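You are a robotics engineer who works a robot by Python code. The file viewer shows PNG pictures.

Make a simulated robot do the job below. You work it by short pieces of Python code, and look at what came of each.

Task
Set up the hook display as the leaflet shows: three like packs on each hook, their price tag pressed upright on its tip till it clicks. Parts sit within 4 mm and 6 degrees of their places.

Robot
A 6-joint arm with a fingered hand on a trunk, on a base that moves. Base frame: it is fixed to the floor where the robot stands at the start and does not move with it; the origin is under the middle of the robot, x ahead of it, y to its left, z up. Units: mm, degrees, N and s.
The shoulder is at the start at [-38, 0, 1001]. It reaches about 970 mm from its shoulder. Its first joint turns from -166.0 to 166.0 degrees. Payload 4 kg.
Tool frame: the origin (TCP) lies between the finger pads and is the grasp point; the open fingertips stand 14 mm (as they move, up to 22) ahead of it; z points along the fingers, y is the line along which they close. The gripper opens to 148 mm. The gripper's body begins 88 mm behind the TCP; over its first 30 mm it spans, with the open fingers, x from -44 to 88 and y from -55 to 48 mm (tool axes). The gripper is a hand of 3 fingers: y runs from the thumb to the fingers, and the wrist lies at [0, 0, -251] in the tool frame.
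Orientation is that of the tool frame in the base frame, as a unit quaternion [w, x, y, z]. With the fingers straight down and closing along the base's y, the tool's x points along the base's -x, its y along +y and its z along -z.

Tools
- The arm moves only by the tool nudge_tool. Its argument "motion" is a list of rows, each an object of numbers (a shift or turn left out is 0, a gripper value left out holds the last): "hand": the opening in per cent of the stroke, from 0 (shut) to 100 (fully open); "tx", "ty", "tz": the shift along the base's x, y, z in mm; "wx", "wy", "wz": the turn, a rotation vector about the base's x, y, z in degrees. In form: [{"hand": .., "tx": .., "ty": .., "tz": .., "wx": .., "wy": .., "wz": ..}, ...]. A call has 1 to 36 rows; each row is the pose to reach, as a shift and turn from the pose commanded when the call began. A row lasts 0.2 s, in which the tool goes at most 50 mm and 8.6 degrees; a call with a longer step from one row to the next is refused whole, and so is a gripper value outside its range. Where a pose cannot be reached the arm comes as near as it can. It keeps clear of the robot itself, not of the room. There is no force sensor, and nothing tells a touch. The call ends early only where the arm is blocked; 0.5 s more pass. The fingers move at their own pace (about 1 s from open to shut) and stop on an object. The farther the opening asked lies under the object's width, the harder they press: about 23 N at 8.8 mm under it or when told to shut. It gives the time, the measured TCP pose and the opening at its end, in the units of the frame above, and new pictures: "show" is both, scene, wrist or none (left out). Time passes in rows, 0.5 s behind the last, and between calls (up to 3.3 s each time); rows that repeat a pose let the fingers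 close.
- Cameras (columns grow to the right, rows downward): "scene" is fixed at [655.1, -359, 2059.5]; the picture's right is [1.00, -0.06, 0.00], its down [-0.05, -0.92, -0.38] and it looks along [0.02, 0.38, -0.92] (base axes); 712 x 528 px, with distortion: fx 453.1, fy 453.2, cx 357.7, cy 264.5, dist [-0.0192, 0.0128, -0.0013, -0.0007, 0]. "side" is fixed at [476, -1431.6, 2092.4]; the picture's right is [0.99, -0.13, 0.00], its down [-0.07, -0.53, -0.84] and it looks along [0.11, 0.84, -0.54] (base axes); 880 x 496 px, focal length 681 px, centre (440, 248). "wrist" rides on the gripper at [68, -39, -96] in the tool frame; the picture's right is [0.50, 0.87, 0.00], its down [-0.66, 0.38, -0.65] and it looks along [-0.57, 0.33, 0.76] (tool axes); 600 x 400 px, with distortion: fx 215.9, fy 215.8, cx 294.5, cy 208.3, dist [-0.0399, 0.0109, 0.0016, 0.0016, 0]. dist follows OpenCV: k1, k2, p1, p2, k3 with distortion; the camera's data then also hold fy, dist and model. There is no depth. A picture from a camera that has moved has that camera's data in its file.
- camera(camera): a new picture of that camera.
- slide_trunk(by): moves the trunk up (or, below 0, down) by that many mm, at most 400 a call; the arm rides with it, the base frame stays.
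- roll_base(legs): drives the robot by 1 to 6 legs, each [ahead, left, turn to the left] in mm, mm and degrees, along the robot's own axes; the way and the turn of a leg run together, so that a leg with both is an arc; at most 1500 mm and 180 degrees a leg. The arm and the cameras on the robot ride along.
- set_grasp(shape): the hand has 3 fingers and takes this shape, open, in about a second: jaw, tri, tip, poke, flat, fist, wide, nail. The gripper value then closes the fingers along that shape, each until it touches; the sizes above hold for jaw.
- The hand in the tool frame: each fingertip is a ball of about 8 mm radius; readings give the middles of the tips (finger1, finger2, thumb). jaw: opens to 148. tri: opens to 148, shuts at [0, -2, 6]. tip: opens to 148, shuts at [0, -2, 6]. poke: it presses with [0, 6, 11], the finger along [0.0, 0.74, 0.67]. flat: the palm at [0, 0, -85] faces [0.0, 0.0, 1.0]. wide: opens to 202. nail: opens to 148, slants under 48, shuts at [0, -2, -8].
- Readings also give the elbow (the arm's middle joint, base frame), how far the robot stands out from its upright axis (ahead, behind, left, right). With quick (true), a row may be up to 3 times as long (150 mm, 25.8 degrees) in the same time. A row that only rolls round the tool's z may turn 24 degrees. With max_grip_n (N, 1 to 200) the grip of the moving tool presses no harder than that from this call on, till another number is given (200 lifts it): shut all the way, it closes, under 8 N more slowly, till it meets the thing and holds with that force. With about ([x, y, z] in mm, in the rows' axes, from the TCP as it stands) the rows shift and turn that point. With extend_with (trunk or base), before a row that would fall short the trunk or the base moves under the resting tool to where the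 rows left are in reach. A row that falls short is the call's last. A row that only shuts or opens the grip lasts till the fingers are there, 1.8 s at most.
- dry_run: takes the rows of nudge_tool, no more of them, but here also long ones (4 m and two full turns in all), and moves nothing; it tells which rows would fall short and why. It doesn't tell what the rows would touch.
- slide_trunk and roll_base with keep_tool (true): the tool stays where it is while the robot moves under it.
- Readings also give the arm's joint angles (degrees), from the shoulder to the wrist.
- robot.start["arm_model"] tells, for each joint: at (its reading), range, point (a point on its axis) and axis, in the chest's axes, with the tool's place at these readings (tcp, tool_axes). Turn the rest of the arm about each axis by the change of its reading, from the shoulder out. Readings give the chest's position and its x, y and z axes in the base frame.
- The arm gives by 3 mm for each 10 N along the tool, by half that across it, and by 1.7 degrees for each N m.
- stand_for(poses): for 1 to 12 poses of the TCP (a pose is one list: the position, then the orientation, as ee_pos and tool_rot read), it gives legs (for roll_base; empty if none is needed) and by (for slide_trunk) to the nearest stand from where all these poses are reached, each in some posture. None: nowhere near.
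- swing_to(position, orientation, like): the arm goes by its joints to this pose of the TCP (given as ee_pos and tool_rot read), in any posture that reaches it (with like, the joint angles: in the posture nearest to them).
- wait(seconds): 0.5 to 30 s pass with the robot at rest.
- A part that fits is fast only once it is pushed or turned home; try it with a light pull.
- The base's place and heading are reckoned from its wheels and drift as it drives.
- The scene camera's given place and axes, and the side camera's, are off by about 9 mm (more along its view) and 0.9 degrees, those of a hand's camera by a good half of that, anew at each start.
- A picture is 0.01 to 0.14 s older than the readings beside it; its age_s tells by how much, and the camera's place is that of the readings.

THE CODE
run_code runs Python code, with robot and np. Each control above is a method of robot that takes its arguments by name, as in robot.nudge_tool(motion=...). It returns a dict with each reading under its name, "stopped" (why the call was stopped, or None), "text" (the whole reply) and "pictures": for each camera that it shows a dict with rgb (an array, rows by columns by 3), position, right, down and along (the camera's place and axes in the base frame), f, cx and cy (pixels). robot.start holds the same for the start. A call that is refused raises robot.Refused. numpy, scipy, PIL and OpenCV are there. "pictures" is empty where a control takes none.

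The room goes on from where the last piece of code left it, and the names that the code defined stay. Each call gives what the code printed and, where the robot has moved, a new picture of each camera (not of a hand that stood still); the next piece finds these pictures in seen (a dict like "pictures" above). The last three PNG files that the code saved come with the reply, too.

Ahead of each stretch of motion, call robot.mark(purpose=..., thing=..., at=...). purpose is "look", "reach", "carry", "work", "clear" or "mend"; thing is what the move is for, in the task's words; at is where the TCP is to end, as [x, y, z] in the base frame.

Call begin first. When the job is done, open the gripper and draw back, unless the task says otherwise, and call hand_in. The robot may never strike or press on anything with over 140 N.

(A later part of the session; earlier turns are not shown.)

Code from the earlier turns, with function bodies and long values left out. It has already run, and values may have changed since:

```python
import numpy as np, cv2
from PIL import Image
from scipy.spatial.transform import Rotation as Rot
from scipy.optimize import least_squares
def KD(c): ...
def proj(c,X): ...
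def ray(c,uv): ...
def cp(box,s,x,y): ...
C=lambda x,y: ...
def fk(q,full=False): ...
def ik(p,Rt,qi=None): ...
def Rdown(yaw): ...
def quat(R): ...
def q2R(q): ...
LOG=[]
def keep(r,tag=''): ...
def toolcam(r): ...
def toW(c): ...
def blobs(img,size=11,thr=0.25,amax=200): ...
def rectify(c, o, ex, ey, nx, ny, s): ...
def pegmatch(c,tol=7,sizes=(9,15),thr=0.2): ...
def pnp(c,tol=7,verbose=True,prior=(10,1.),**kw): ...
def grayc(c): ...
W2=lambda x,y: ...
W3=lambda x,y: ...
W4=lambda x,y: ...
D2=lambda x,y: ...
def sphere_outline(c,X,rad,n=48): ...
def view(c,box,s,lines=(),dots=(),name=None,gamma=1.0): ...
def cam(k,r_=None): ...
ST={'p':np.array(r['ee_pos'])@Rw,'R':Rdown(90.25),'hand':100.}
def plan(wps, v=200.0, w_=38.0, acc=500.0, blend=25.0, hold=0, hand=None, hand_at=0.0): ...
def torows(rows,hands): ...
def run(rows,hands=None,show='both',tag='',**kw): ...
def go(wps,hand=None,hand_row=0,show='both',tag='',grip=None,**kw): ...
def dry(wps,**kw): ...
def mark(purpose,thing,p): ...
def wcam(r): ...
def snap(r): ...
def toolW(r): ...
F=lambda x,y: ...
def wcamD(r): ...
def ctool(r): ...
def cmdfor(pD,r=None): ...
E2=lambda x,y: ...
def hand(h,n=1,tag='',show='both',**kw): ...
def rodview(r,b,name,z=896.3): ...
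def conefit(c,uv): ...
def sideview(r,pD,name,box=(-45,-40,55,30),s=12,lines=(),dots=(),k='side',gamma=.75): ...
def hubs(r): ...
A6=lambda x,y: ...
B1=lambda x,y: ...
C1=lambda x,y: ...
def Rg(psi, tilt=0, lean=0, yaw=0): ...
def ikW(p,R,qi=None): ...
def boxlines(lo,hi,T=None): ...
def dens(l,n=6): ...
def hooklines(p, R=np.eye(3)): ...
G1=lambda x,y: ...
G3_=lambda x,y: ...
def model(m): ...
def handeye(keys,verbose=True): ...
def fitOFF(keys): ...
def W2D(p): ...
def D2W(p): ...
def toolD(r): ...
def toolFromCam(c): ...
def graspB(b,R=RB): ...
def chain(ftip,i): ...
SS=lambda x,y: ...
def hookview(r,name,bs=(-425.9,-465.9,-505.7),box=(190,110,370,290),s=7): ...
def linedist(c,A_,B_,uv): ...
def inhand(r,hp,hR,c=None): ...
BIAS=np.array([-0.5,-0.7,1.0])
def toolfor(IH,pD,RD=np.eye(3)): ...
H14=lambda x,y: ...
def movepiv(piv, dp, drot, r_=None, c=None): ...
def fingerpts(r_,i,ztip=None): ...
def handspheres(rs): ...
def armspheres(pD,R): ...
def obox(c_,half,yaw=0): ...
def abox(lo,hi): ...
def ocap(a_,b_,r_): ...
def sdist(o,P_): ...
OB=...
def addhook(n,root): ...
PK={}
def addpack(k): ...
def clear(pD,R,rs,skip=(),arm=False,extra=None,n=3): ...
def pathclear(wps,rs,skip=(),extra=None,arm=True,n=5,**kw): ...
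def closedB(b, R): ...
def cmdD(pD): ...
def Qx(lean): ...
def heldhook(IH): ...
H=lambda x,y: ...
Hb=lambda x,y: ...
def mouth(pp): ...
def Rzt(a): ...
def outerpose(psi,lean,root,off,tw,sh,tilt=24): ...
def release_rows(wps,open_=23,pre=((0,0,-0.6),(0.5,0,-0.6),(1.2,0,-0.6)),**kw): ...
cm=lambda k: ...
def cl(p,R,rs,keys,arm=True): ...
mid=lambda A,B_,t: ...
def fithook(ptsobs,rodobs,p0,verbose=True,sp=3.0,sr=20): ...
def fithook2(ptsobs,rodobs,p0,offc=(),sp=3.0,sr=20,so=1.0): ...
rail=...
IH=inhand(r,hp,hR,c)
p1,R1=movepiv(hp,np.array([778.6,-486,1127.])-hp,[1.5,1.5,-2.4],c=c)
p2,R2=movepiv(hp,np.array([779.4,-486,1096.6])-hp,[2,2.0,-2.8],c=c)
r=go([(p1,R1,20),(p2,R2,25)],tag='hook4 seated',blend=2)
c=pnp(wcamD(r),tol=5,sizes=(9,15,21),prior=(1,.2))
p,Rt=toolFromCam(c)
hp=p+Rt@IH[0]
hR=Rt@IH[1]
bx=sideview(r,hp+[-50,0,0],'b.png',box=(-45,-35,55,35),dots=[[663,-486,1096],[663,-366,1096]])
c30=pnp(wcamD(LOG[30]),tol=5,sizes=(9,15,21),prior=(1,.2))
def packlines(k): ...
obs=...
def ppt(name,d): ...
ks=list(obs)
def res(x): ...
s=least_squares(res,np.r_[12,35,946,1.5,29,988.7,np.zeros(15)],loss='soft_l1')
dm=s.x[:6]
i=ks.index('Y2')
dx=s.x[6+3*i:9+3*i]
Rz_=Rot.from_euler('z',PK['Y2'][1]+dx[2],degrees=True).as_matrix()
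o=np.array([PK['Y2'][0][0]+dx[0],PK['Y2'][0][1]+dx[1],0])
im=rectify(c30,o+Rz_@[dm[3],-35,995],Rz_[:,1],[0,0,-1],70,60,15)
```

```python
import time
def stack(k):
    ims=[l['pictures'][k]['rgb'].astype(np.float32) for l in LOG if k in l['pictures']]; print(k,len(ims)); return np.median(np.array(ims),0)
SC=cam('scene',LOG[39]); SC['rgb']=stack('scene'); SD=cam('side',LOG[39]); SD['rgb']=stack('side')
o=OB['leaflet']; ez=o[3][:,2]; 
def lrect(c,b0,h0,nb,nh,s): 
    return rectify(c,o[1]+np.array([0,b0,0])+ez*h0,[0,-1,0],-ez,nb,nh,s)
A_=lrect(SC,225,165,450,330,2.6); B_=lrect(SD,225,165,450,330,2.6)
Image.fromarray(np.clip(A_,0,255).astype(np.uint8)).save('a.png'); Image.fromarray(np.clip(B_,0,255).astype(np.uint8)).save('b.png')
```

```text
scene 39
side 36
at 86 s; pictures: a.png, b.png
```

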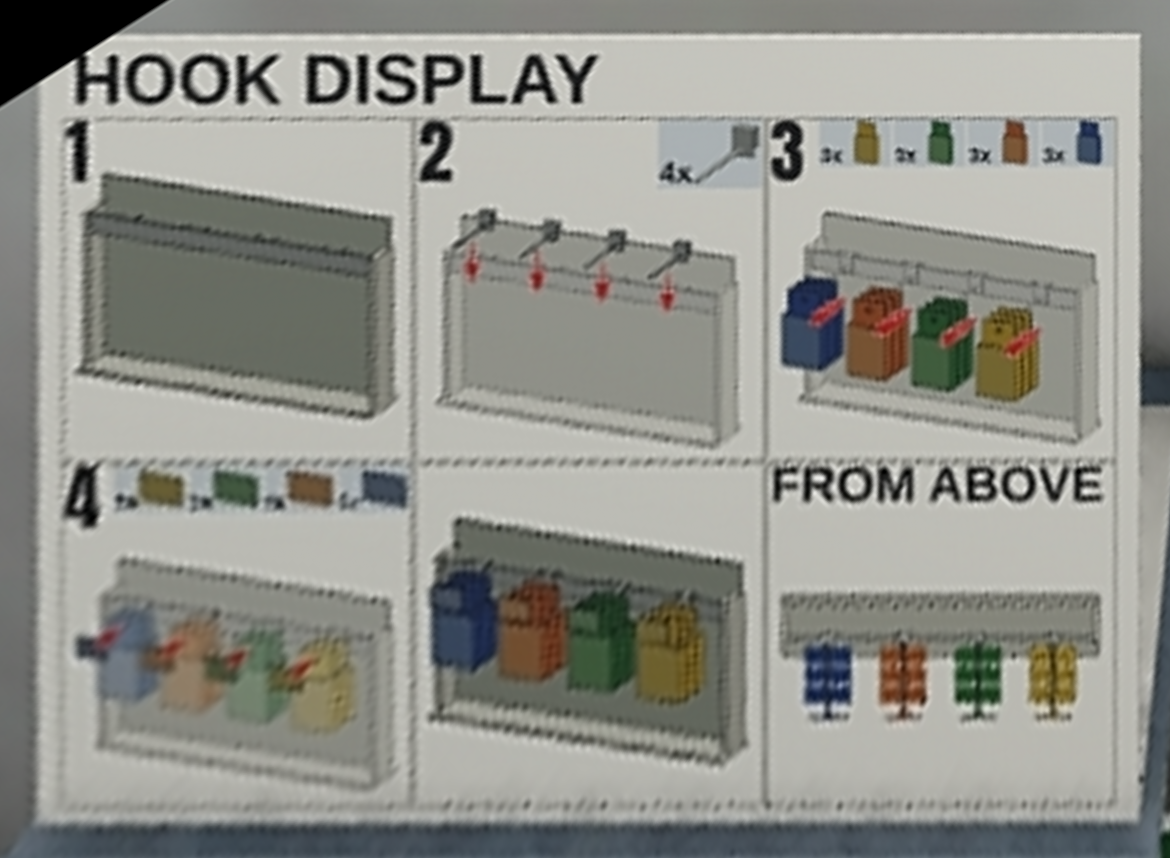

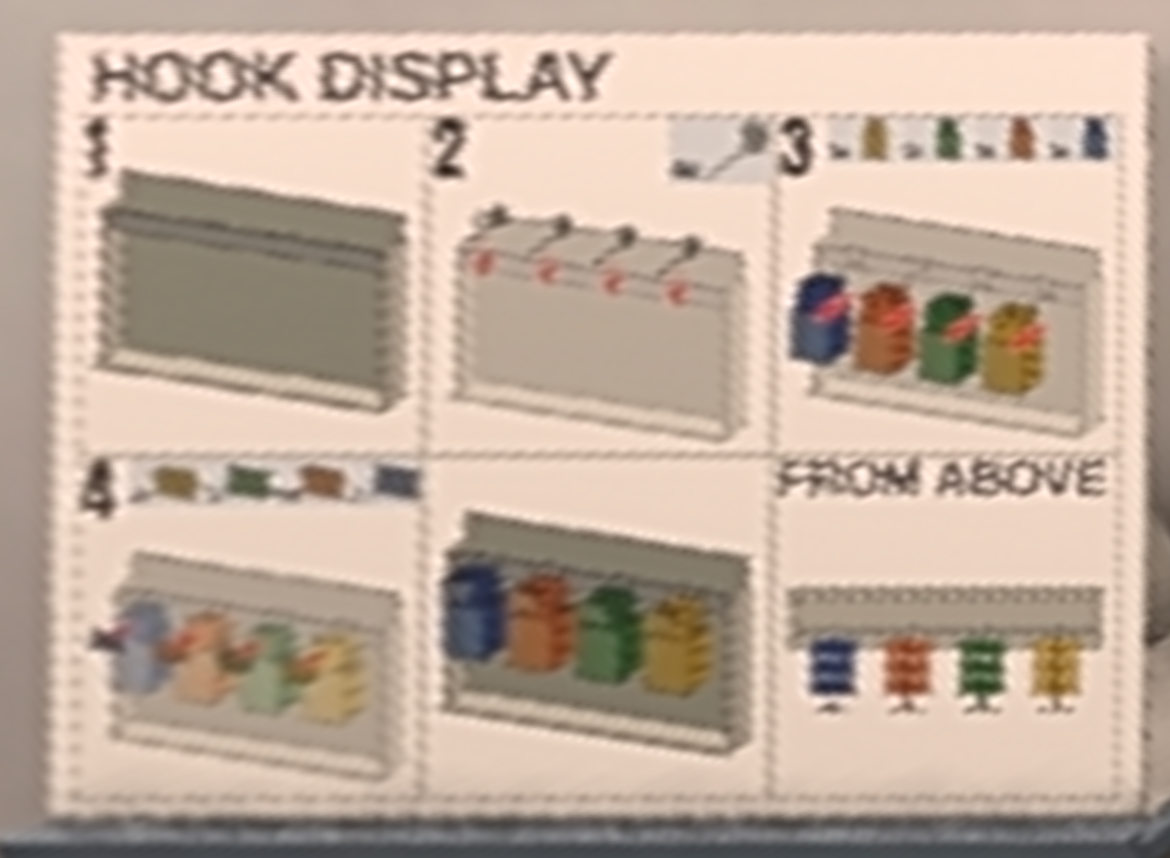

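```python
def leafpix(c,box):
    xs,ys=np.meshgrid(np.arange(box[0],box[2]),np.arange(box[1],box[3])); uv=np.c_[xs.ravel(),ys.ravel()].astype(float)
    d=ray(c,uv); n=o[3][:,0]; t=((o[1]-c['position'])@n)/(d@n); X=c['position']+d*t[:,None]-o[1]
    return (225-X[:,1])*2.6,(165-X@ez)*2.6,c['rgb'][ys.ravel(),xs.ravel()]
X_,Y_,C_=leafpix(SC,(455,220,545,320))
A_=lrect(SC,225-770/2.6,165-570/2.6,345/2.6,170/2.6,2.6*3.6)
Image.fromarray(np.clip(A_,0,255).astype(np.uint8)).save('a.png')
cx_=np.array([828,903,978,1052.5]); sc_=120/74.8
dx_=np.min(abs(X_[:,None]-cx_),1)
img=np.full((900,1300,3),255,np.uint8)
for j,(lo,hi,col) in enumerate(((6,17,(0,0,0)),(0,3,(255,0,0)),(28,38,(0,0,255)))):
    sel=(dx_>=lo)&(dx_<=hi)&(Y_>575)&(Y_<740)&(X_>790)&(X_<1090)
    for y,cc in zip(Y_[sel],C_[sel]): cv2.circle(img,(int((y-575)*7.8),int(880-cc.min()*4)),2,col,-1)
for y in range(580,740,10): cv2.line(img,(int((y-575)*7.8),0),(int((y-575)*7.8),900),(200,200,200),1); cv2.putText(img,str(y),(int((y-575)*7.8),20),0,.5,(0,0,0))
Image.fromarray(img).save('b.png')
```

```text
at 86 s; pictures: a.png, b.png
```

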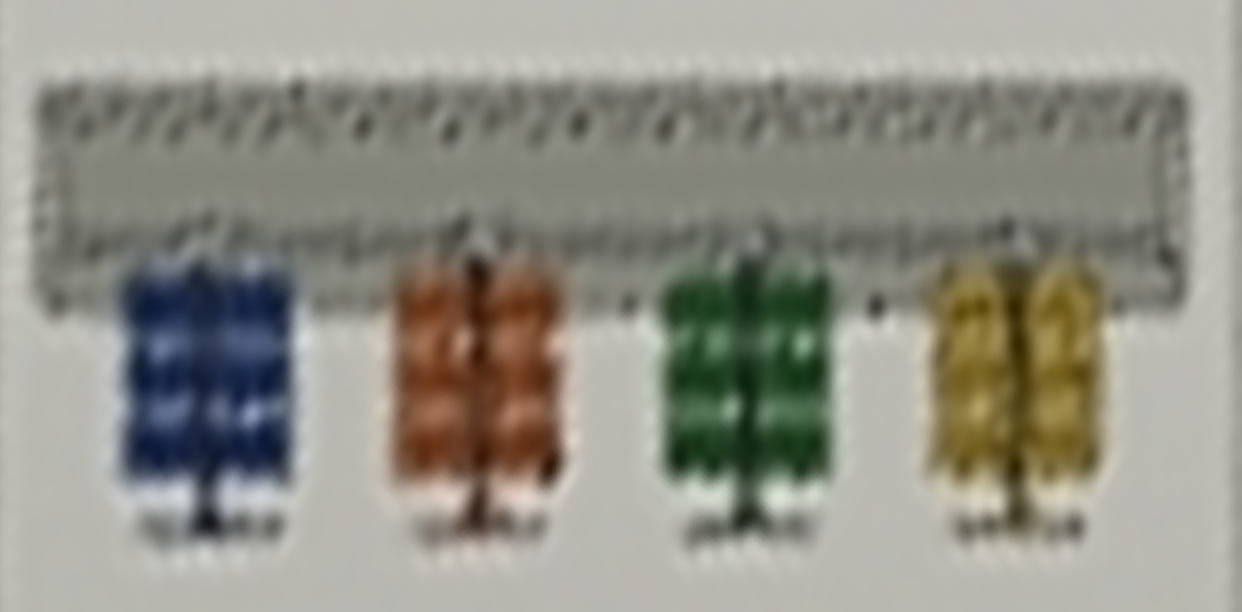

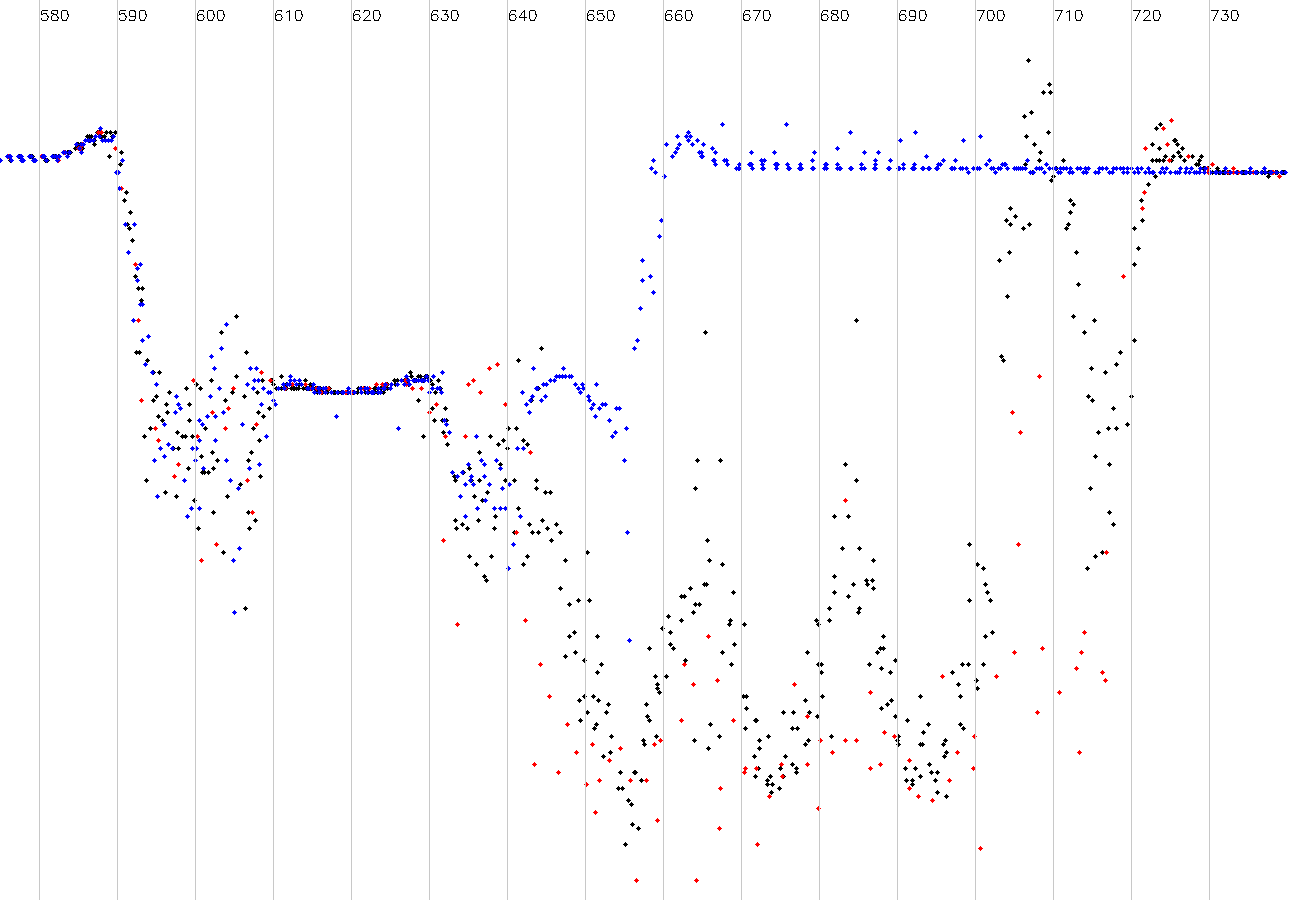

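```python
from scipy.optimize import minimize
from scipy.ndimage import map_coordinates
ZH=972.2
PB=[(np.array([-12.7,-35.8,854-ZH]),np.array([12.7,35.8,944-ZH])),(np.array([-1.35,-29.7,944-ZH]),np.array([1.35,29.7,988-ZH]))]
def boxedges(boxes,step=2.5,trim=1.5):
    Pp=[];Tt=[]
    for lo,hi in boxes:
        for ax in range(3):
            u,v=[i for i in range(3) if i!=ax]
            for su in (lo,hi):
                for sv in (lo,hi):
                    L_=hi[ax]-lo[ax]; n=max(int(L_/step),1)
                    for t in (np.linspace(lo[ax]+trim,hi[ax]-trim,n) if n>1 else [(lo[ax]+hi[ax])/2]):
                        x=np.zeros(3); x[ax]=t; x[u]=su[u]; x[v]=sv[v]; Pp.append(x); Tt.append(np.eye(3)[ax])
    return np.array(Pp),np.array(Tt)
PE=boxedges(PB)
def hitbox(O,X,lo,hi,m):
    d=X-O; d=np.where(abs(d)<1e-9,1e-9,d); t0=(lo-m-O)/d; t1=(hi+m-O)/d
    tn=np.minimum(t0,t1).max(1); tf=np.maximum(t0,t1).min(1); return (tn<tf)&(tn<1)&(tf>0)
def hitsph(O,X,C,Rr):
    d=X-O; L_=np.linalg.norm(d,axis=1); u=d/L_[:,None]; w=C-O; t=np.clip(u@w.T,0,L_[:,None])
    return (((w**2).sum(1)[None]-2*t*(u@w.T)+t*t)<Rr[None]**2).any(1)
def grads(c,sg=.6):
    key='_g%g'%sg
    if key not in c:
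        I=cv2.GaussianBlur(np.sqrt(c['rgb'].astype(np.float32)/255)*255,(0,0),sg)
        c[key]=(cv2.Sobel(I,cv2.CV_32F,1,0,ksize=1)/2,cv2.Sobel(I,cv2.CV_32F,0,1,ksize=1)/2)
    return c[key]
def samp(I,uv):
    x=np.clip(uv[:,0],0,I.shape[1]-1.001);y=np.clip(uv[:,1],0,I.shape[0]-1.001); i=y.astype(int);j=x.astype(int); fy=(y-i)[:,None];fx=(x-j)[:,None]
    return (I[i,j]*(1-fx)+I[i,j+1]*fx)*(1-fy)+(I[i+1,j]*(1-fx)+I[i+1,j+1]*fx)*fy
def handocc(r,c):
    p,Rt=toolFromCam(c); rs=np.linalg.norm(np.array(r['fingertips'])[:,:2],axis=1); P_,Rr,N=handspheres(rs); k=np.isin(N,['f1','f2','th'])
    return P_[k]@Rt.T+p,Rr[k]+4
def packpose(k): return np.array([PK[k][0][0],PK[k][0][1],ZH]),Rot.from_euler('z',PK[k][1],degrees=True).as_matrix()
def visible(c,p,R,model,others=(),occ=None):
    (Pp,Tt),boxes=model; X=Pp@R.T+p; O=c['position']; ok=np.ones(len(X),bool)
    for lo,hi in boxes: ok&=~hitbox((O-p)@R,Pp,lo,hi,-.05)
    for (p2,R2,bx_) in others:
        for lo,hi in bx_: ok&=~hitbox((O-p2)@R2,(X-p2)@R2,lo,hi,1.5)
    if occ is not None: ok&=~hitsph(O,X,*occ)
    z=(X-O)@c['along']; ok&=z>0.45*np.linalg.norm(X-O,axis=1)
    uv=proj(c,X); H_,W_=c['rgb'].shape[:2]; ok&=(uv[:,0]>3)&(uv[:,0]<W_-4)&(uv[:,1]>3)&(uv[:,1]<H_-4)
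    return ok
def edgefit(views,p0,R0,model=None,sp=(2,2,2),sr=(3,3,3),name=None,verbose=True,s=None,g0=8.):
    # views: list of (cam,others,occ,weight)
    model=model or (PE,PB); Pp,Tt=model[0]; sig=np.r_[sp,sr].astype(float); free=sig>0
    def pose(x): z=np.zeros(6); z[free]=x; return p0+z[:3],Rot.from_rotvec(np.radians(z[3:])).as_matrix()@R0
    x=np.zeros(free.sum())
    def prep(x):
        p,R=pose(x); V=[]
        for c,oth,occ,w in views:
            ok=visible(c,p,R,model,oth,occ)
            if ok.sum()<8: continue
            X=Pp[ok]@R.T+p; uv=proj(c,X); t=proj(c,X+Tt[ok]@R.T*.5)-uv; L_=np.linalg.norm(t,axis=1); t/=L_[:,None]
            V.append((c,ok,np.c_[-t[:,1],t[:,0]],w*np.clip(L_*5/2.5,0,1)))
        return V
    def cost(x,V,sg):
        p,R=pose(x); S=0
        for c,ok,n,w in V:
            uv=proj(c,Pp[ok]@R.T+p); gx,gy=grads(c,sg); g=np.linalg.norm(samp(gx,uv)*n[:,:1]+samp(gy,uv)*n[:,1:],axis=1); S+=(w*g/(g+g0)).sum()
        return -S+1.0*((x/sig[free])**2).sum()
    rng=np.random.default_rng(0); V=prep(x)
    cand=[x]+[rng.normal(size=len(x))*sig[free]*.8 for _ in range(150)]; cs_=np.argsort([cost(z,V,1.2) for z in cand])[:4]
    def opt(z,V,sg,st): return minimize(cost,z,args=(V,sg),method='Nelder-Mead',options=dict(initial_simplex=np.vstack([z,z+np.diag(np.minimum(sig[free],st))]),xatol=.02,fatol=.02))
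    best=[opt(opt(cand[i],V,1.2,.8).x,V,.6,.4) for i in cs_]; x=min(best,key=lambda b:b.fun).x
    V=prep(x); b=opt(x,V,.6,.3); x=b.x; p,R=pose(x); tot=sum(v[3].sum() for v in V)
    if verbose: print('fit',p.round(1),'rot',np.degrees(Rot.from_matrix(R).as_rotvec()).round(1),'d',x.round(1),'n',[int(v[1].sum()) for v in V],'score %.2f'%(-b.fun/max(tot,1)))
    if name:
        c,ok,_,_=V[0]; uv=proj(c,Pp[ok]@R.T+p); lo=uv.min(0)-15; hi=uv.max(0)+15; sc=s or max(int(900/(hi-lo).max()),1)
        im=view(c,(*lo,*hi),sc,gamma=.85)
        for u in uv: cv2.circle(im,tuple(int(round(v)) for v in ((u-lo.astype(int)+.5)*sc-.5)*16),20,(255,0,255),-1,cv2.LINE_AA,4)
        Image.fromarray(im).save(name)
    return p,R
WC={}
def wc(i):
    if i not in WC:
        c=wcamD(LOG[i])
        try:
            c2=pnp(c,tol=5,sizes=(9,15,21),prior=(1,.2),verbose=False)
            if len(c2['peg'][0])>=8: c=c2
        except Exception as e: pass
        c['occ']=handocc(LOG[i],c); WC[i]=c
    return WC[i]
STANDING=set(PK)
def others(k): return [(*packpose(j),PB) for j in STANDING if j!=k]
ids=[i for i,l in enumerate(LOG) if 'wrist' in l['pictures'] and i>0]
for k in PK:
    print(k,[(i,int(visible(wc(i),*packpose(k),(PE,PB),others(k),wc(i)['occ']).sum())) for i in ids if visible(wc(i),*packpose(k),(PE,PB),others(k),wc(i)['occ']).sum()>30])
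```

```text
O1 [(1, 165)]
Y1 [(1, 234), (25, 116), (26, 89), (30, 42)]
G1 [(1, 91), (9, 91), (15, 56), (16, 33), (18, 59), (25, 300), (26, 276), (31, 162), (32, 106)]
B1 [(1, 163), (25, 204), (26, 173), (30, 162), (31, 53)]
G2 [(3, 72), (5, 79), (6, 33), (7, 78), (8, 73), (9, 54), (15, 229), (16, 185), (17, 159), (18, 230), (25, 211), (26, 192), (27, 51), (28, 77), (29, 67), (30, 210), (31, 203), (32, 221)]
O2 [(1, 135), (2, 75), (3, 112), (4, 81), (5, 113), (6, 85), (7, 115), (8, 109), (9, 111), (15, 215), (16, 181), (17, 158), (18, 222), (25, 155), (26, 137), (27, 59), (28, 33), (29, 34), (30, 218), (31, 55)]
B2 [(1, 242), (15, 41), (18, 55), (25, 254), (26, 223), (27, 39), (28, 43), (30, 105)]
O3 [(15, 251), (16, 222), (17, 222), (18, 183), (19, 61), (20, 56), (21, 59), (22, 56), (23, 57), (24, 96), (26, 52), (27, 206), (28, 156), (29, 157), (30, 222)]
G3 [(10, 83), (11, 40), (12, 35), (13, 37), (14, 83), (15, 152), (16, 133), (17, 128), (18, 71), (19, 140), (20, 139), (21, 150), (22, 141), (23, 142), (24, 215), (27, 202), (28, 230), (29, 224), (30, 219)]
Y2 [(1, 291), (2, 130), (3, 178), (4, 162), (5, 193), (6, 173), (7, 204), (8, 205), (9, 231), (15, 233), (16, 222), (17, 196), (18, 182), (19, 39), (20, 40), (21, 58), (22, 42), (23, 42), (24, 103), (27, 159), (28, 100), (29, 106), (30, 163)]
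Y3 [(1, 207), (2, 65), (3, 63), (4, 73), (5, 70), (6, 73), (7, 75), (8, 76), (9, 89), (10, 43), (14, 66), (15, 299), (16, 267), (17, 265), (19, 67), (20, 87), (21, 69), (22, 90), (23, 90), (24, 153), (27, 54)]
B3 [(1, 275), (2, 116), (3, 113), (4, 125), (5, 121), (6, 129), (7, 130), (8, 133), (9, 165), (10, 55), (11, 39), (12, 40), (13, 40), (14, 88)]
at 86 s; pictures: none, as the robot has not moved
```

```python
use={'O1':[1],'Y1':[1,25,26,30],'G1':[25,26,31,32],'B1':[25,26,30,1],'G2':[15,25,30,32],'O2':[15,18,25,30],'B2':[25,26,30,1],'O3':[15,17,27,30],'G3':[15,24,27,30],'Y2':[9,15,27,30],'Y3':[15,17,24,1],'B3':[1,9,14,5]}
t0=time.time(); NEW={}
SCn=cam('scene',LOG[32]); SDn=cam('side',LOG[32])
for k,ii in use.items():
    print(k,end=' ')
    V=[(wc(i),others(k),wc(i)['occ'],1.) for i in ii]
    NEW[k]=edgefit(V,*packpose(k),sp=(2,2,.7),sr=(0,0,2),name={'O1':'a.png','B3':'b.png','G1':'c.png'}.get(k))
print(time.time()-t0)
```

```text
O1 fit [ 460.8 -116.   972.7] rot [ 0.   0.  -1.2] d [ 1.   1.4  0.5 -0. ] n [161] score 0.74
Y1 fit [525.7 -83.3 972.5] rot [ 0.   0.  -0.4] d [ 1.1  3.7  0.3 -0.3] n [232, 106, 83, 45] score 0.68
G1 fit [615.5 -93.  972.2] rot [0. 0. 2.] d [0.8 2.  0.  0.9] n [299, 275, 161, 105] score 0.78
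B1 fit [ 526.4 -171.2  973.5] rot [0.  0.  0.6] d [-0.  -0.3  1.3  1.6] n [220, 190, 162, 164] score 0.79
G2 fit [ 589.8 -226.4  972.9] rot [  0.    0.  -19.9] d [ 0.3 -0.6  0.7 -0.2] n [229, 210, 210, 212] score 0.74
O2 fit [ 526.  -258.8  973.1] rot [0.  0.  2.1] d [ 0.7 -0.1  0.9 -1.1] n [214, 221, 155, 217] score 0.80
B2 fit [ 460.4 -256.2  973.2] rot [  0.   0. -10.] d [-0.9  1.5  1.  -2. ] n [260, 230, 103, 244] score 0.79
O3 fit [ 615.  -339.2  973.1] rot [  0.    0.  -11.1] d [1.3 0.6 0.9 0.7] n [252, 223, 200, 256] score 0.75
G3 fit [ 564.7 -358.4  972.8] rot [0.  0.  1.4] d [ 1.4 -0.8  0.6 -0.6] n [147, 215, 201, 219] score 0.70
Y2 fit [ 481.4 -346.1  973.3] rot [0.  0.  1.8] d [ 0.8 -0.2  1.1 -0.3] n [231, 239, 157, 162] score 0.75
Y3 fit [ 418.1 -419.9  974.3] rot [  0.    0.  105.9] d [2.7 8.  2.1 1.9] n [321, 231, 141, 225] score 0.72
B3 fit [ 404.5 -511.4  974. ] rot [0.  0.  1.7] d [ 0.4 -4.3  1.8  1.4] n [292, 158, 87, 120] score 0.62
26.719037532806396
at 86 s; pictures: a.png, c.png, b.png
```

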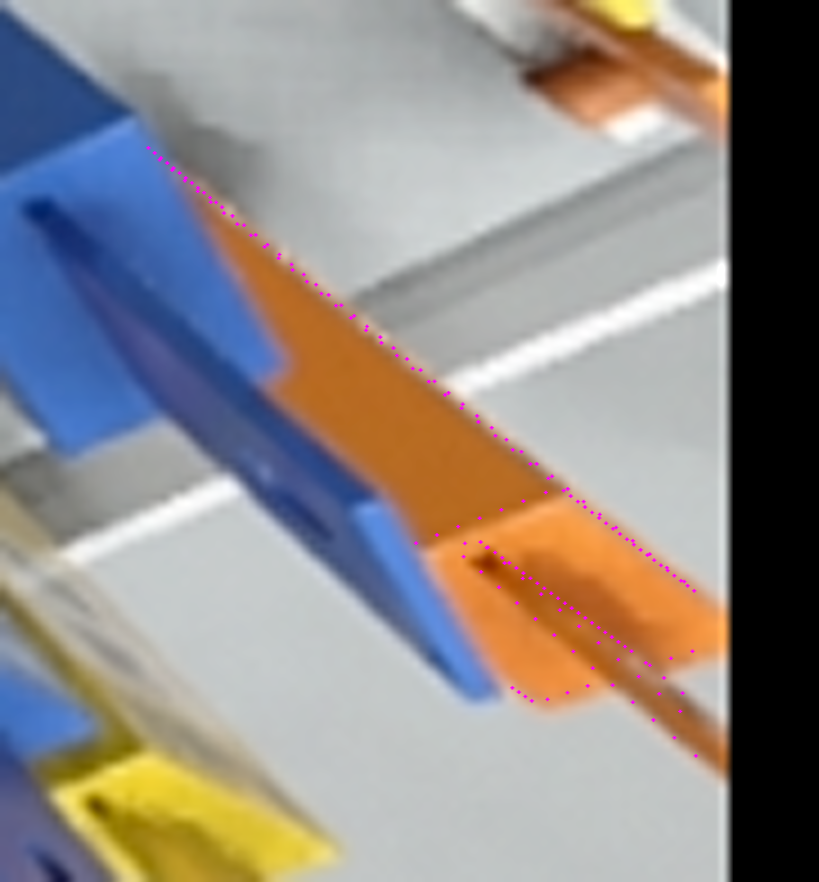

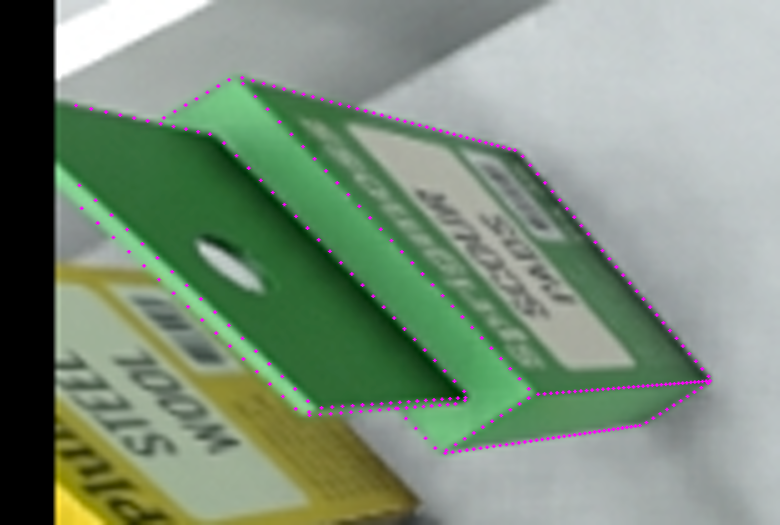

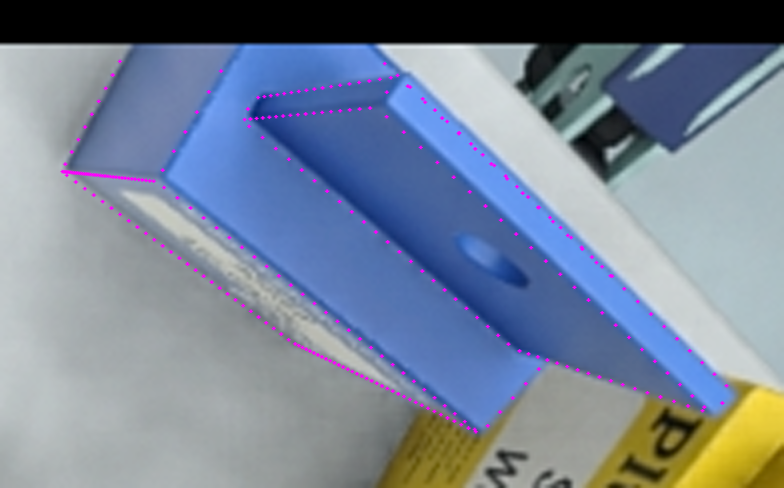

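```python
ZH=973.1
for k,(p_,R_) in NEW.items():
    PK[k]=[np.array([p_[0],p_[1],989.]),np.degrees(np.arctan2(R_[1,0],R_[0,0]))]
def addpack(k):
    c_,yw=PK[k]; OB['body'+k]=obox([c_[0],c_[1],899.5],[12.7,35.8,45.5],yw); OB['tab'+k]=obox([c_[0],c_[1],967],[1.4,29.7,22],yw)
for k in PK: addpack(k)
for k in ('Y3','B3','O1','Y1'):
  for i in (0,32):
    rr=snap(LOG[i]) if False else LOG[i]
    V=[(cam(kk,rr),others(k),None,1.) for kk in ('scene','side') if kk in rr['pictures']]
    print(k,i,len(V),end=' '); edgefit(V,*packpose(k),sp=(3,3,0),sr=(0,0,2))
def grasp(k,flip=False,dy=3.5,dz=2.3):
    c_,yw=PK[k]; yw=yw-180 if flip else yw; R=Rdown(yw)
    return np.array([c_[0],c_[1],989-dz])+R[:,1]*dy,R
pg,Rgp=grasp('O3')
p0=ST['p'].copy()
Rb=Qx(43)@Rot.from_euler('y',-8,degrees=True).as_matrix()@Qx(43).T@ST['R']
w1=[(p0+Qx(43)@[-2,0,42],Rb,110)]
w2=[(np.array([690,-405,1150.]),Rg(30,16,20)),(cmdD(pg)+[-12,0,130],Rg(-3,3,2)),(cmdD(pg)+[-3,0,60],Rgp),(cmdD(pg)+[0,0,25],Rgp,100)]
print(pathclear(w1+w2,[25]*3,n=9,blend=20,w_=41)); print(clear(pg,Rgp,[25]*3,arm=True,n=6))
```

```text
Y3 0 2 fit [ 417.4 -419.9  973.1] rot [  0.    0.  106.6] d [-0.7  0.   0.6] n [285, 287] score 0.70
Y3 32 2 fit [ 417.3 -420.   973.1] rot [  0.    0.  106.6] d [-0.8 -0.   0.6] n [285, 287] score 0.70
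B3 0 2 fit [ 403.4 -511.4  973.1] rot [0.  0.  0.3] d [-1.1 -0.  -1.4] n [345, 323] score 0.69
B3 32 2 fit [ 402.9 -511.7  973.1] rot [0.  0.  1.5] d [-1.7 -0.3 -0.2] n [345, 323] score 0.69
O1 0 2 fit [ 460.8 -116.6  973.1] rot [ 0.   0.  -1.4] d [ 0.  -0.6 -0.3] n [346, 325] score 0.58
O1 32 2 fit [ 461.7 -114.7  973.1] rot [ 0.   0.  -0.6] d [0.9 1.3 0.5] n [347, 325] score 0.52
Y1 0 2 fit [526.1 -83.2 973.1] rot [0.  0.  0.2] d [0.4 0.  0.6] n [288, 241] score 0.55
Y1 32 2 fit [524.9 -82.9 973.1] rot [ 0.   0.  -1.1] d [-0.8  0.4 -0.7] n [313, 260] score 0.69
([(2.2, 'sadD4', 'f2', 0), (5.2, 'rail', 'f2', 1), (8.0, 'rodD4', 'th', 0), (9.9, 'shelf', 'wrist', 0), (10.4, 'panel', 'f2', 0), (13.9, 'tabO3', 'f2', 16), (14.4, 'rodD3', 'palm', 16), (22.4, 'leaflet', 'wrist', 0), (24.6, 'tabG3', 'th', 16)], 17)
[(5.5, 'rodD3', 'palm'), (6.3, 'tabO3', 'f2'), (12.4, 'tabG3', 'th'), (27.6, 'bodyO3', 'f2'), (31.3, 'bodyG3', 'th'), (49.8, 'rodD2', 'palm')]
at 86 s; pictures: none, as the robot has not moved
```

```python
def grasp(k,flip=False,dy=3.5,dz=2.3,tilt=0):
    c_,yw=PK[k]; yw=yw-180 if flip else yw; R=Rg(0,tilt,0,yw)
    return np.array([c_[0],c_[1],989-dz])+R[:,1]*dy,R
pg,Rgp=grasp('O3',tilt=4)
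w2=[(np.array([690,-405,1150.]),Rg(30,16,20)),(cmdD(pg)+[-14,0,130],Rg(-3,6,2)),(cmdD(pg)+[-3,0,45],Rgp),(cmdD(pg),Rgp,90)]
pc=pathclear(w1+w2,[25]*3,n=9,blend=20,w_=41); print(pc); assert pc[0][0][0]>2
rows,hs=release_rows(w1,w_=41)
mark('clear','hook',w1[0][0])
r=run(rows,hs,show=None,tag='released hook4')
mark('reach','orange pack',w2[-1][0])
r=go(w2,blend=20,w_=41,tag='at O3'); snap(r)
def packintool(i,k,name='a.png',p0=None,R0=None,**kw):
    c=wc(i); p,Rt=toolFromCam(c)
    if p0 is None: p0,R0=packpose(k)
    pp,Rp=edgefit([(c,others(k),c['occ'],1.)],p0,R0,name=name,**kw)
    print(' tool-cmd',(p-W2D(LOG[i]['cmd'][0])-BIAS).round(1),'peg',len(c['peg'][0]) if 'peg' in c else 0,'hole in tool',(Rt.T@(pp-p)).round(1),'tips in pack',((p+np.array(LOG[i]['fingertips'])@Rt.T-pp)@Rp).round(1).tolist())
    return pp,Rp
packintool(len(LOG)-1,'O3',sp=(2,2,2),sr=(.5,.5,2))
bx=sideview(r,[720,-430,1097],'b.png',box=(-50,-35,50,35),dots=[[663,-486,1096],[663,-366,1096],[779.5,-486,1097.3]])
```

```text
([(2.2, 'sadD4', 'f2', 0), (5.1, 'rail', 'f2', 1), (6.3, 'tabO3', 'f1', 16), (8.0, 'rodD4', 'th', 0), (10.0, 'shelf', 'wrist', 0), (10.2, 'tabG3', 'th', 17), (10.4, 'panel', 'f2', 0), (13.3, 'rodD3', 'palm', 17), (22.5, 'leaflet', 'wrist', 0)], 18)
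[40] released hook4 t=88.7 rows=7 cmd [ 772.8 -455.4 1121.5] meas-cmd [ 0.4 -1.1  2. ] rot [0.19, -0.08, 0.02] gap 33.7 stopped None
[41] at O3 t=92.4 rows=17 cmd [ 614.5 -341.4  980.8] meas-cmd [ 0.1 -1.9 -0.4] rot [-0.07, 0.11, -0.12] gap 33.7 stopped None
fit [ 615.  -339.8  973. ] rot [ -0.2  -0.2 -10.2] d [-0.  -0.6 -0.1 -0.2 -0.2  0.9] n [277] score 0.70
 tool-cmd [-1.2 -1.2 -2. ] peg 41 hole in tool [ 0.9 -3.3 11.8] tips in pack [[16.9, 19.8, 6.4], [15.2, -24.2, 7.1], [-22.2, -0.4, 4.7]]
at 92 s; pictures: scene, wrist, side, a.png, b.png
```

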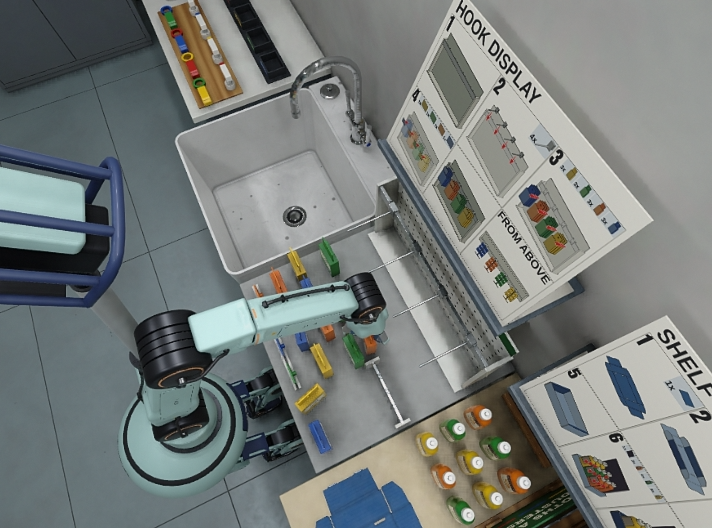

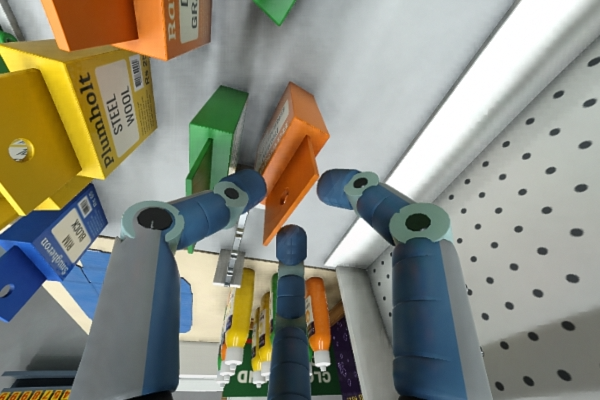

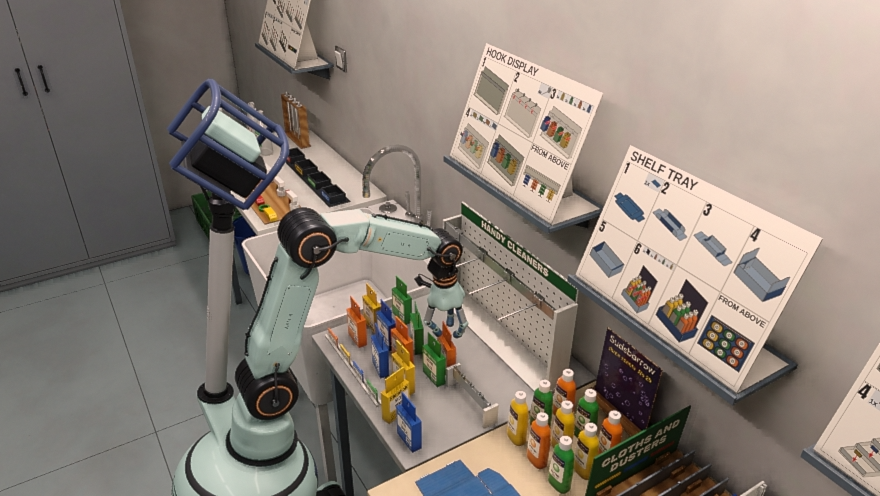

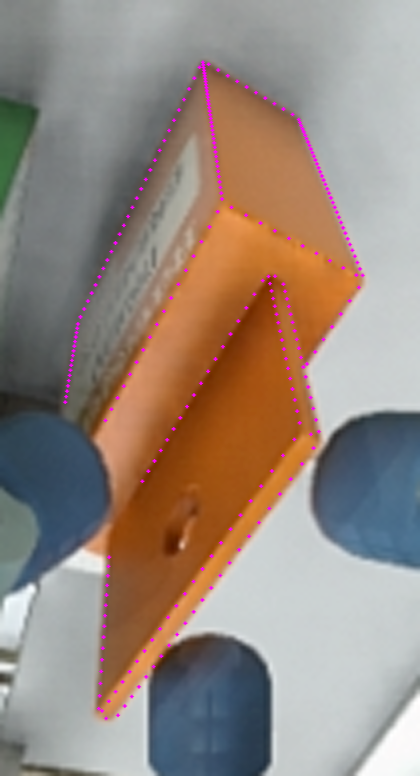

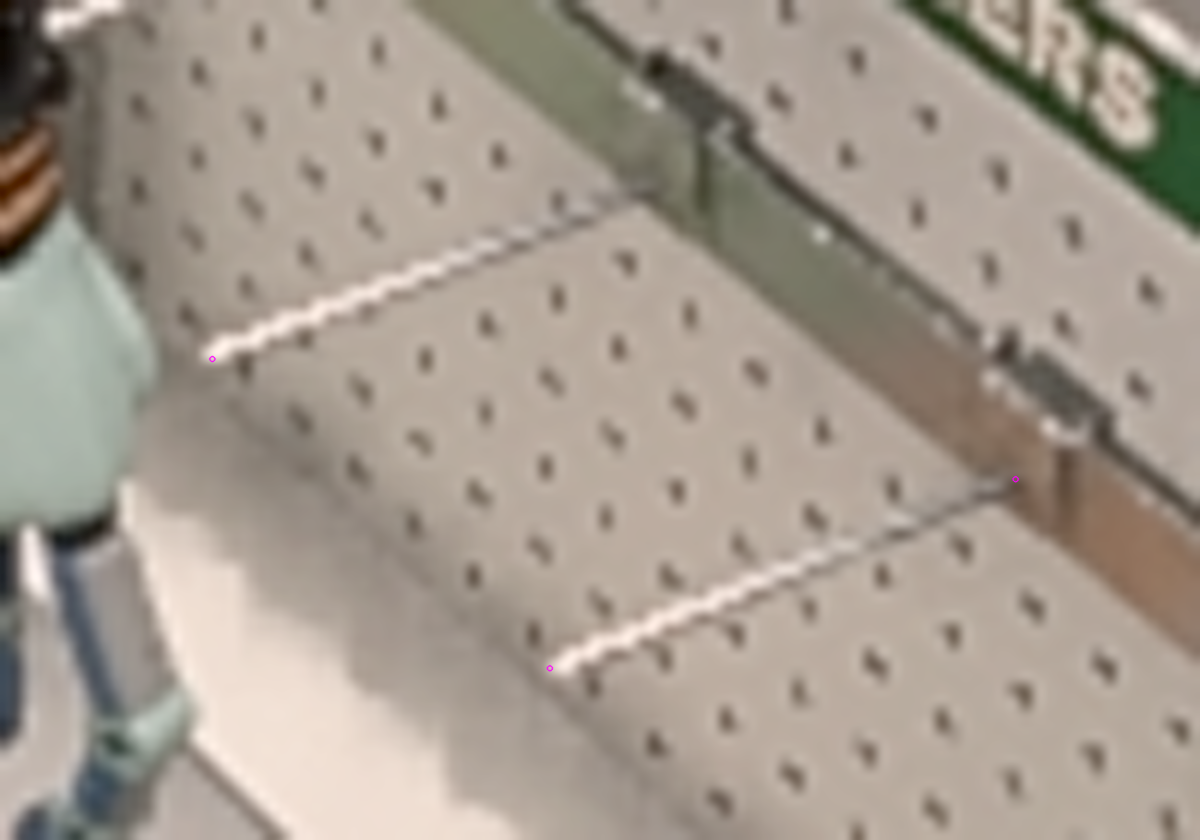

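```python
pn=ST['p']+[0.3,0.9,1.8]
mark('reach','orange pack',pn)
r=run([(pn,ST['R']),(pn,ST['R']),(pn,ST['R'])],[None,0,None],tag='grip O3',max_grip_n=14); snap(r)
print(r['fingertips'])
pp,Rp=packintool(len(LOG)-1,'O3',sp=(2,2,2),sr=(1,2,2))
```

```text
[42] grip O3 t=94.3 rows=3 cmd [ 614.8 -340.5  982.6] meas-cmd [-0.7 -0.5  0.1] rot [-0.07, 0.11, -0.12] gap 4.2 stopped None
[[8.6, 5.3, 6.3], [-7.1, 4.9, 5.9], [-0.3, -11.7, 5.8]]
fit [ 615.1 -339.3  973.2] rot [ -0.3  -0.2 -11. ] d [ 0.1 -0.   0.1 -0.3 -0.2  0.1] n [240] score 0.68
 tool-cmd [-1.2 -1.  -1.6] peg 48 hole in tool [ 0.2 -3.5 13.7] tips in pack [[8.3, 8.3, 7.9], [7.8, -7.4, 8.3], [-8.7, -0.5, 7.3]]
at 94 s; pictures: scene, wrist, side, a.png
```

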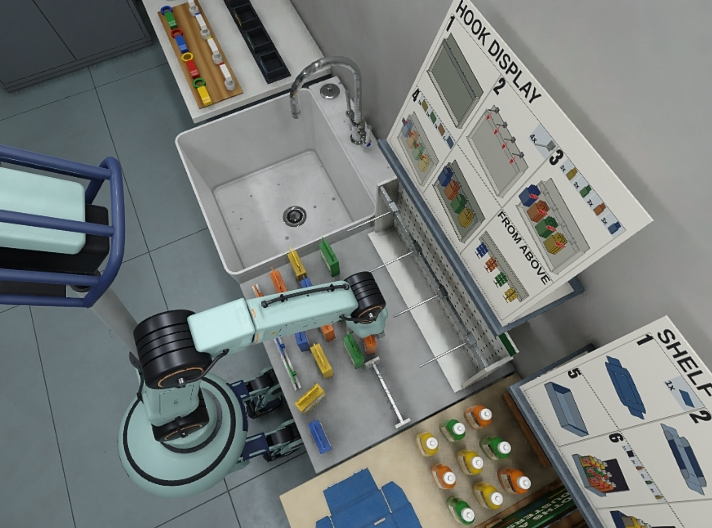

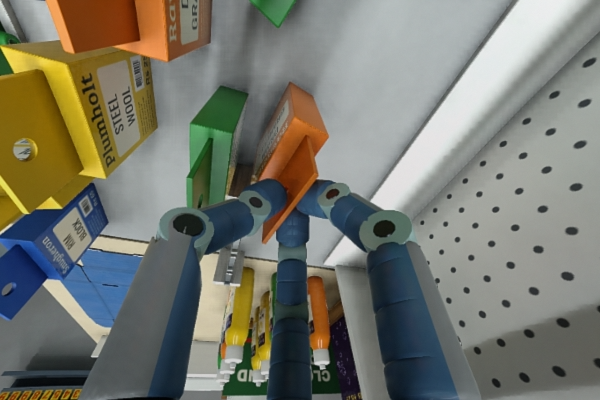

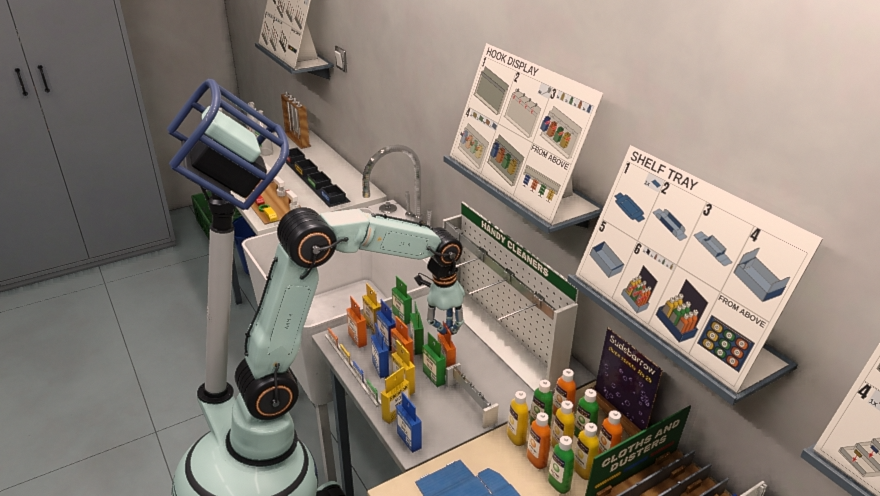

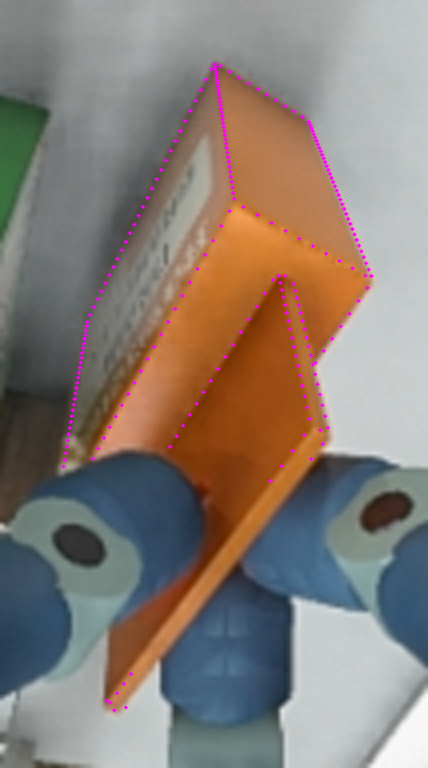

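```python
p0=ST['p'].copy(); R0=ST['R']; pn=p0+[-0.2,0.2,3.9]
mark('mend','orange pack',pn)
r=run([(p0,R0),(pn,R0),(pn,R0),(pn,R0)],[10,None,None,0],tag='regrip O3',max_grip_n=14); snap(r)
print(r['fingertips'])
pp,Rp=packintool(len(LOG)-1,'O3',sp=(2,2,2),sr=(1,2,2))
```

```text
[43] regrip O3 t=96.5 rows=4 cmd [ 614.6 -340.3  986.5] meas-cmd [-0.1 -0.6  0.7] rot [-0.12, -0.04, -0.12] gap 0.3 stopped None
[[6.8, 5.8, 6.8], [-8.4, 4.6, 6.4], [-0.3, -11.2, 6.7]]
fit [ 615.8 -340.2  973.7] rot [ -0.4  -2.8 -12.2] d [ 0.8 -0.9  0.6 -0.6 -2.7 -1.1] n [240] score 0.66
 tool-cmd [-1.1 -1.1 -0.7] peg 52 hole in tool [-0.6 -2.9 18.1] tips in pack [[8.3, 7.5, 11.5], [7.4, -7.7, 11.9], [-8.6, 0.1, 11.2]]
at 96 s; pictures: scene, wrist, side, a.png
```

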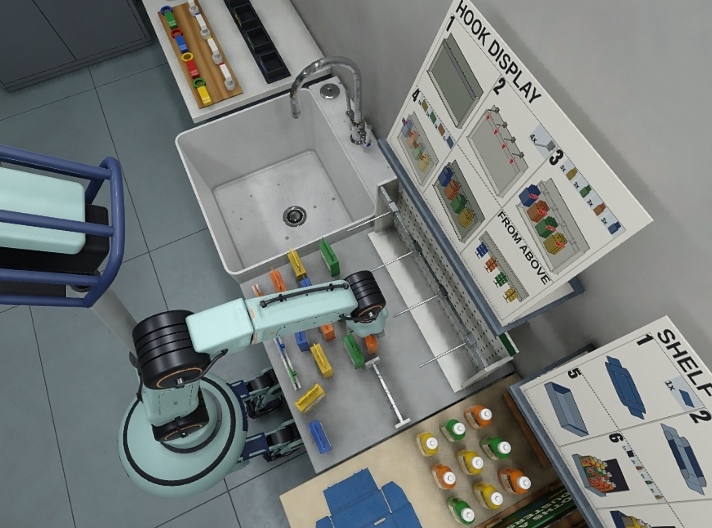

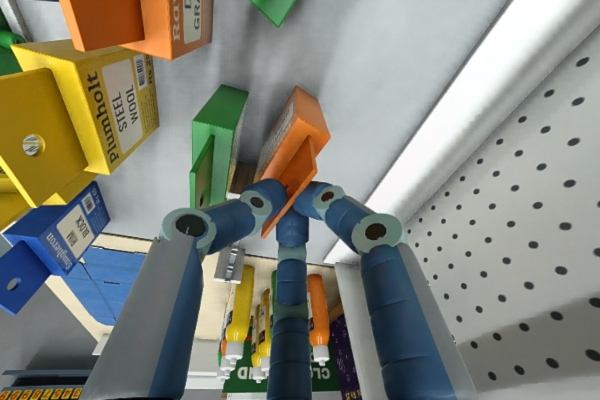

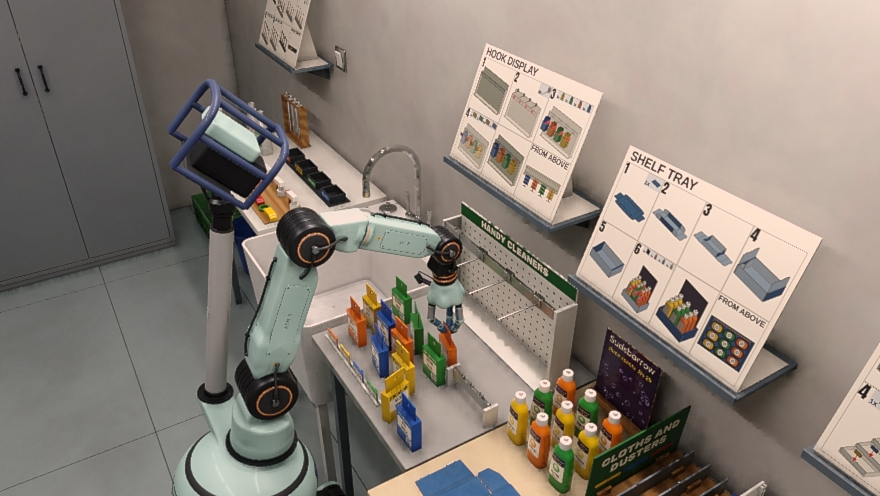

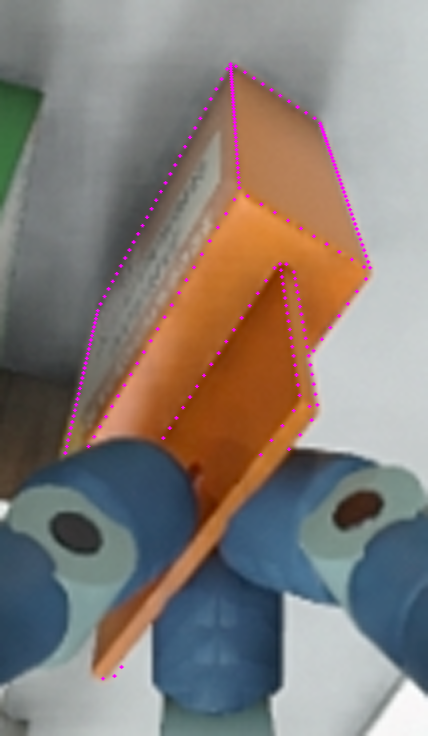

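```python
SLOT={1:-126.,2:-246.,3:-366.,4:-486.}
TIP={k:np.array([663.,b_,1096.]) for k,b_ in SLOT.items()}; ROOT={k:np.array([779.5,b_,1097.3]) for k,b_ in SLOT.items()}
def heldpack(IH):
    P_=[[x,y,z] for x in (-8.7,8.7) for y in (-31.8,-16,0,16,31.8) for z in np.linspace(-115,-33,6)]; Rr=[4.5]*len(P_)
    for y in (-27,-14,14,27):
        for z in (-15,0,13): P_.append([0,y,z]); Rr.append(3.)
    return np.array(P_,float)@IH[1].T+IH[0],np.array(Rr)
def Ry(d): return Rot.from_euler('y',d,degrees=True).as_matrix()
def takepack(k,i,pp,Rp):
    global IH
    p,Rt=toolFromCam(wc(i)); IH=(Rt.T@(pp-p),Rt.T@Rp); STANDING.discard(k); OB.pop('body'+k,None); OB.pop('tab'+k,None)
takepack('O3',43,pp,Rp)
print(np.degrees(Rot.from_matrix(IH[1]@Rdown(0)).as_rotvec()))
IH=(IH[0],Rdown(0).T@Rot.from_euler('z',-1,degrees=True).as_matrix())
pL,RL=toolfor(IH,TIP[2]+[-14,0,1],Ry(-3))
p0=ST['p'].copy()
wps=[(p0+[0,0,30],None,150),(pL+[-24,-14,0],RL),(pL,RL,100)]
print(pathclear(wps,[9,9,11],extra=heldpack(IH),n=7,blend=22,acc=400))
```

```text
[1.3 0.  0.9]
([(3.7, 'table', 'held', 0), (9.6, 'rodD2', 'f2', 7), (15.5, 'rodD3', 'palm', 0), (21.6, 'endL', 'held', 0), (21.8, 'bodyG3', 'held', 0), (22.5, 'bodyG2', 'held', 4), (24.4, 'tabG3', 'th', 0)], 8)
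at 96 s; pictures: none, as the robot has not moved
```

```python
mark('carry','orange pack',pL)
r=go(wps,tag='O3 before tip',blend=22,acc=400); snap(r); i=len(LOG)-1
print(r['fingertips'])
p,Rt=toolFromCam(wc(i))
pp,Rp=packintool(i,'O3',p0=p+Rt@IH[0],R0=Rt@IH[1],sp=(1.5,1.5,1.5),sr=(3,3,2))
c=wc(i)
view(c,(230,130,600,400),3,[proj(c,dens([TIP[k],ROOT[k]])) for k in (2,3,4)],name='b.png')
bx=sideview(r,TIP[2]+[20,0,0],'c.png',box=(-45,-30,55,40),dots=[TIP[2],pp,ROOT[2]])
```

```text
[44] O3 before tip t=98.5 rows=8 cmd [ 646.7 -246.8 1109.1] meas-cmd [0.3 0.  0.7] rot [0.08, 0.01, -0.31] gap 1.4 stopped None
[[6.4, 3.6, 5.0], [-4.9, 3.8, 4.9], [-0.2, -9.3, 6.2]]
fit [ 649.8 -246.3 1097.3] rot [-0.1 -3.8 -0.1] d [ 0.7  0.4  0.8 -0.  -1.   0.2] n [240] score 0.67
 tool-cmd [ 0.1 -0.7 -0.5] peg 85 hole in tool [-0.1 -2.1 17.3] tips in pack [[5.8, 6.6, 12.2], [6.2, -4.7, 12.3], [-7.0, -0.2, 11.2]]
at 99 s; pictures: scene, wrist, side, a.png, b.png, c.png
```

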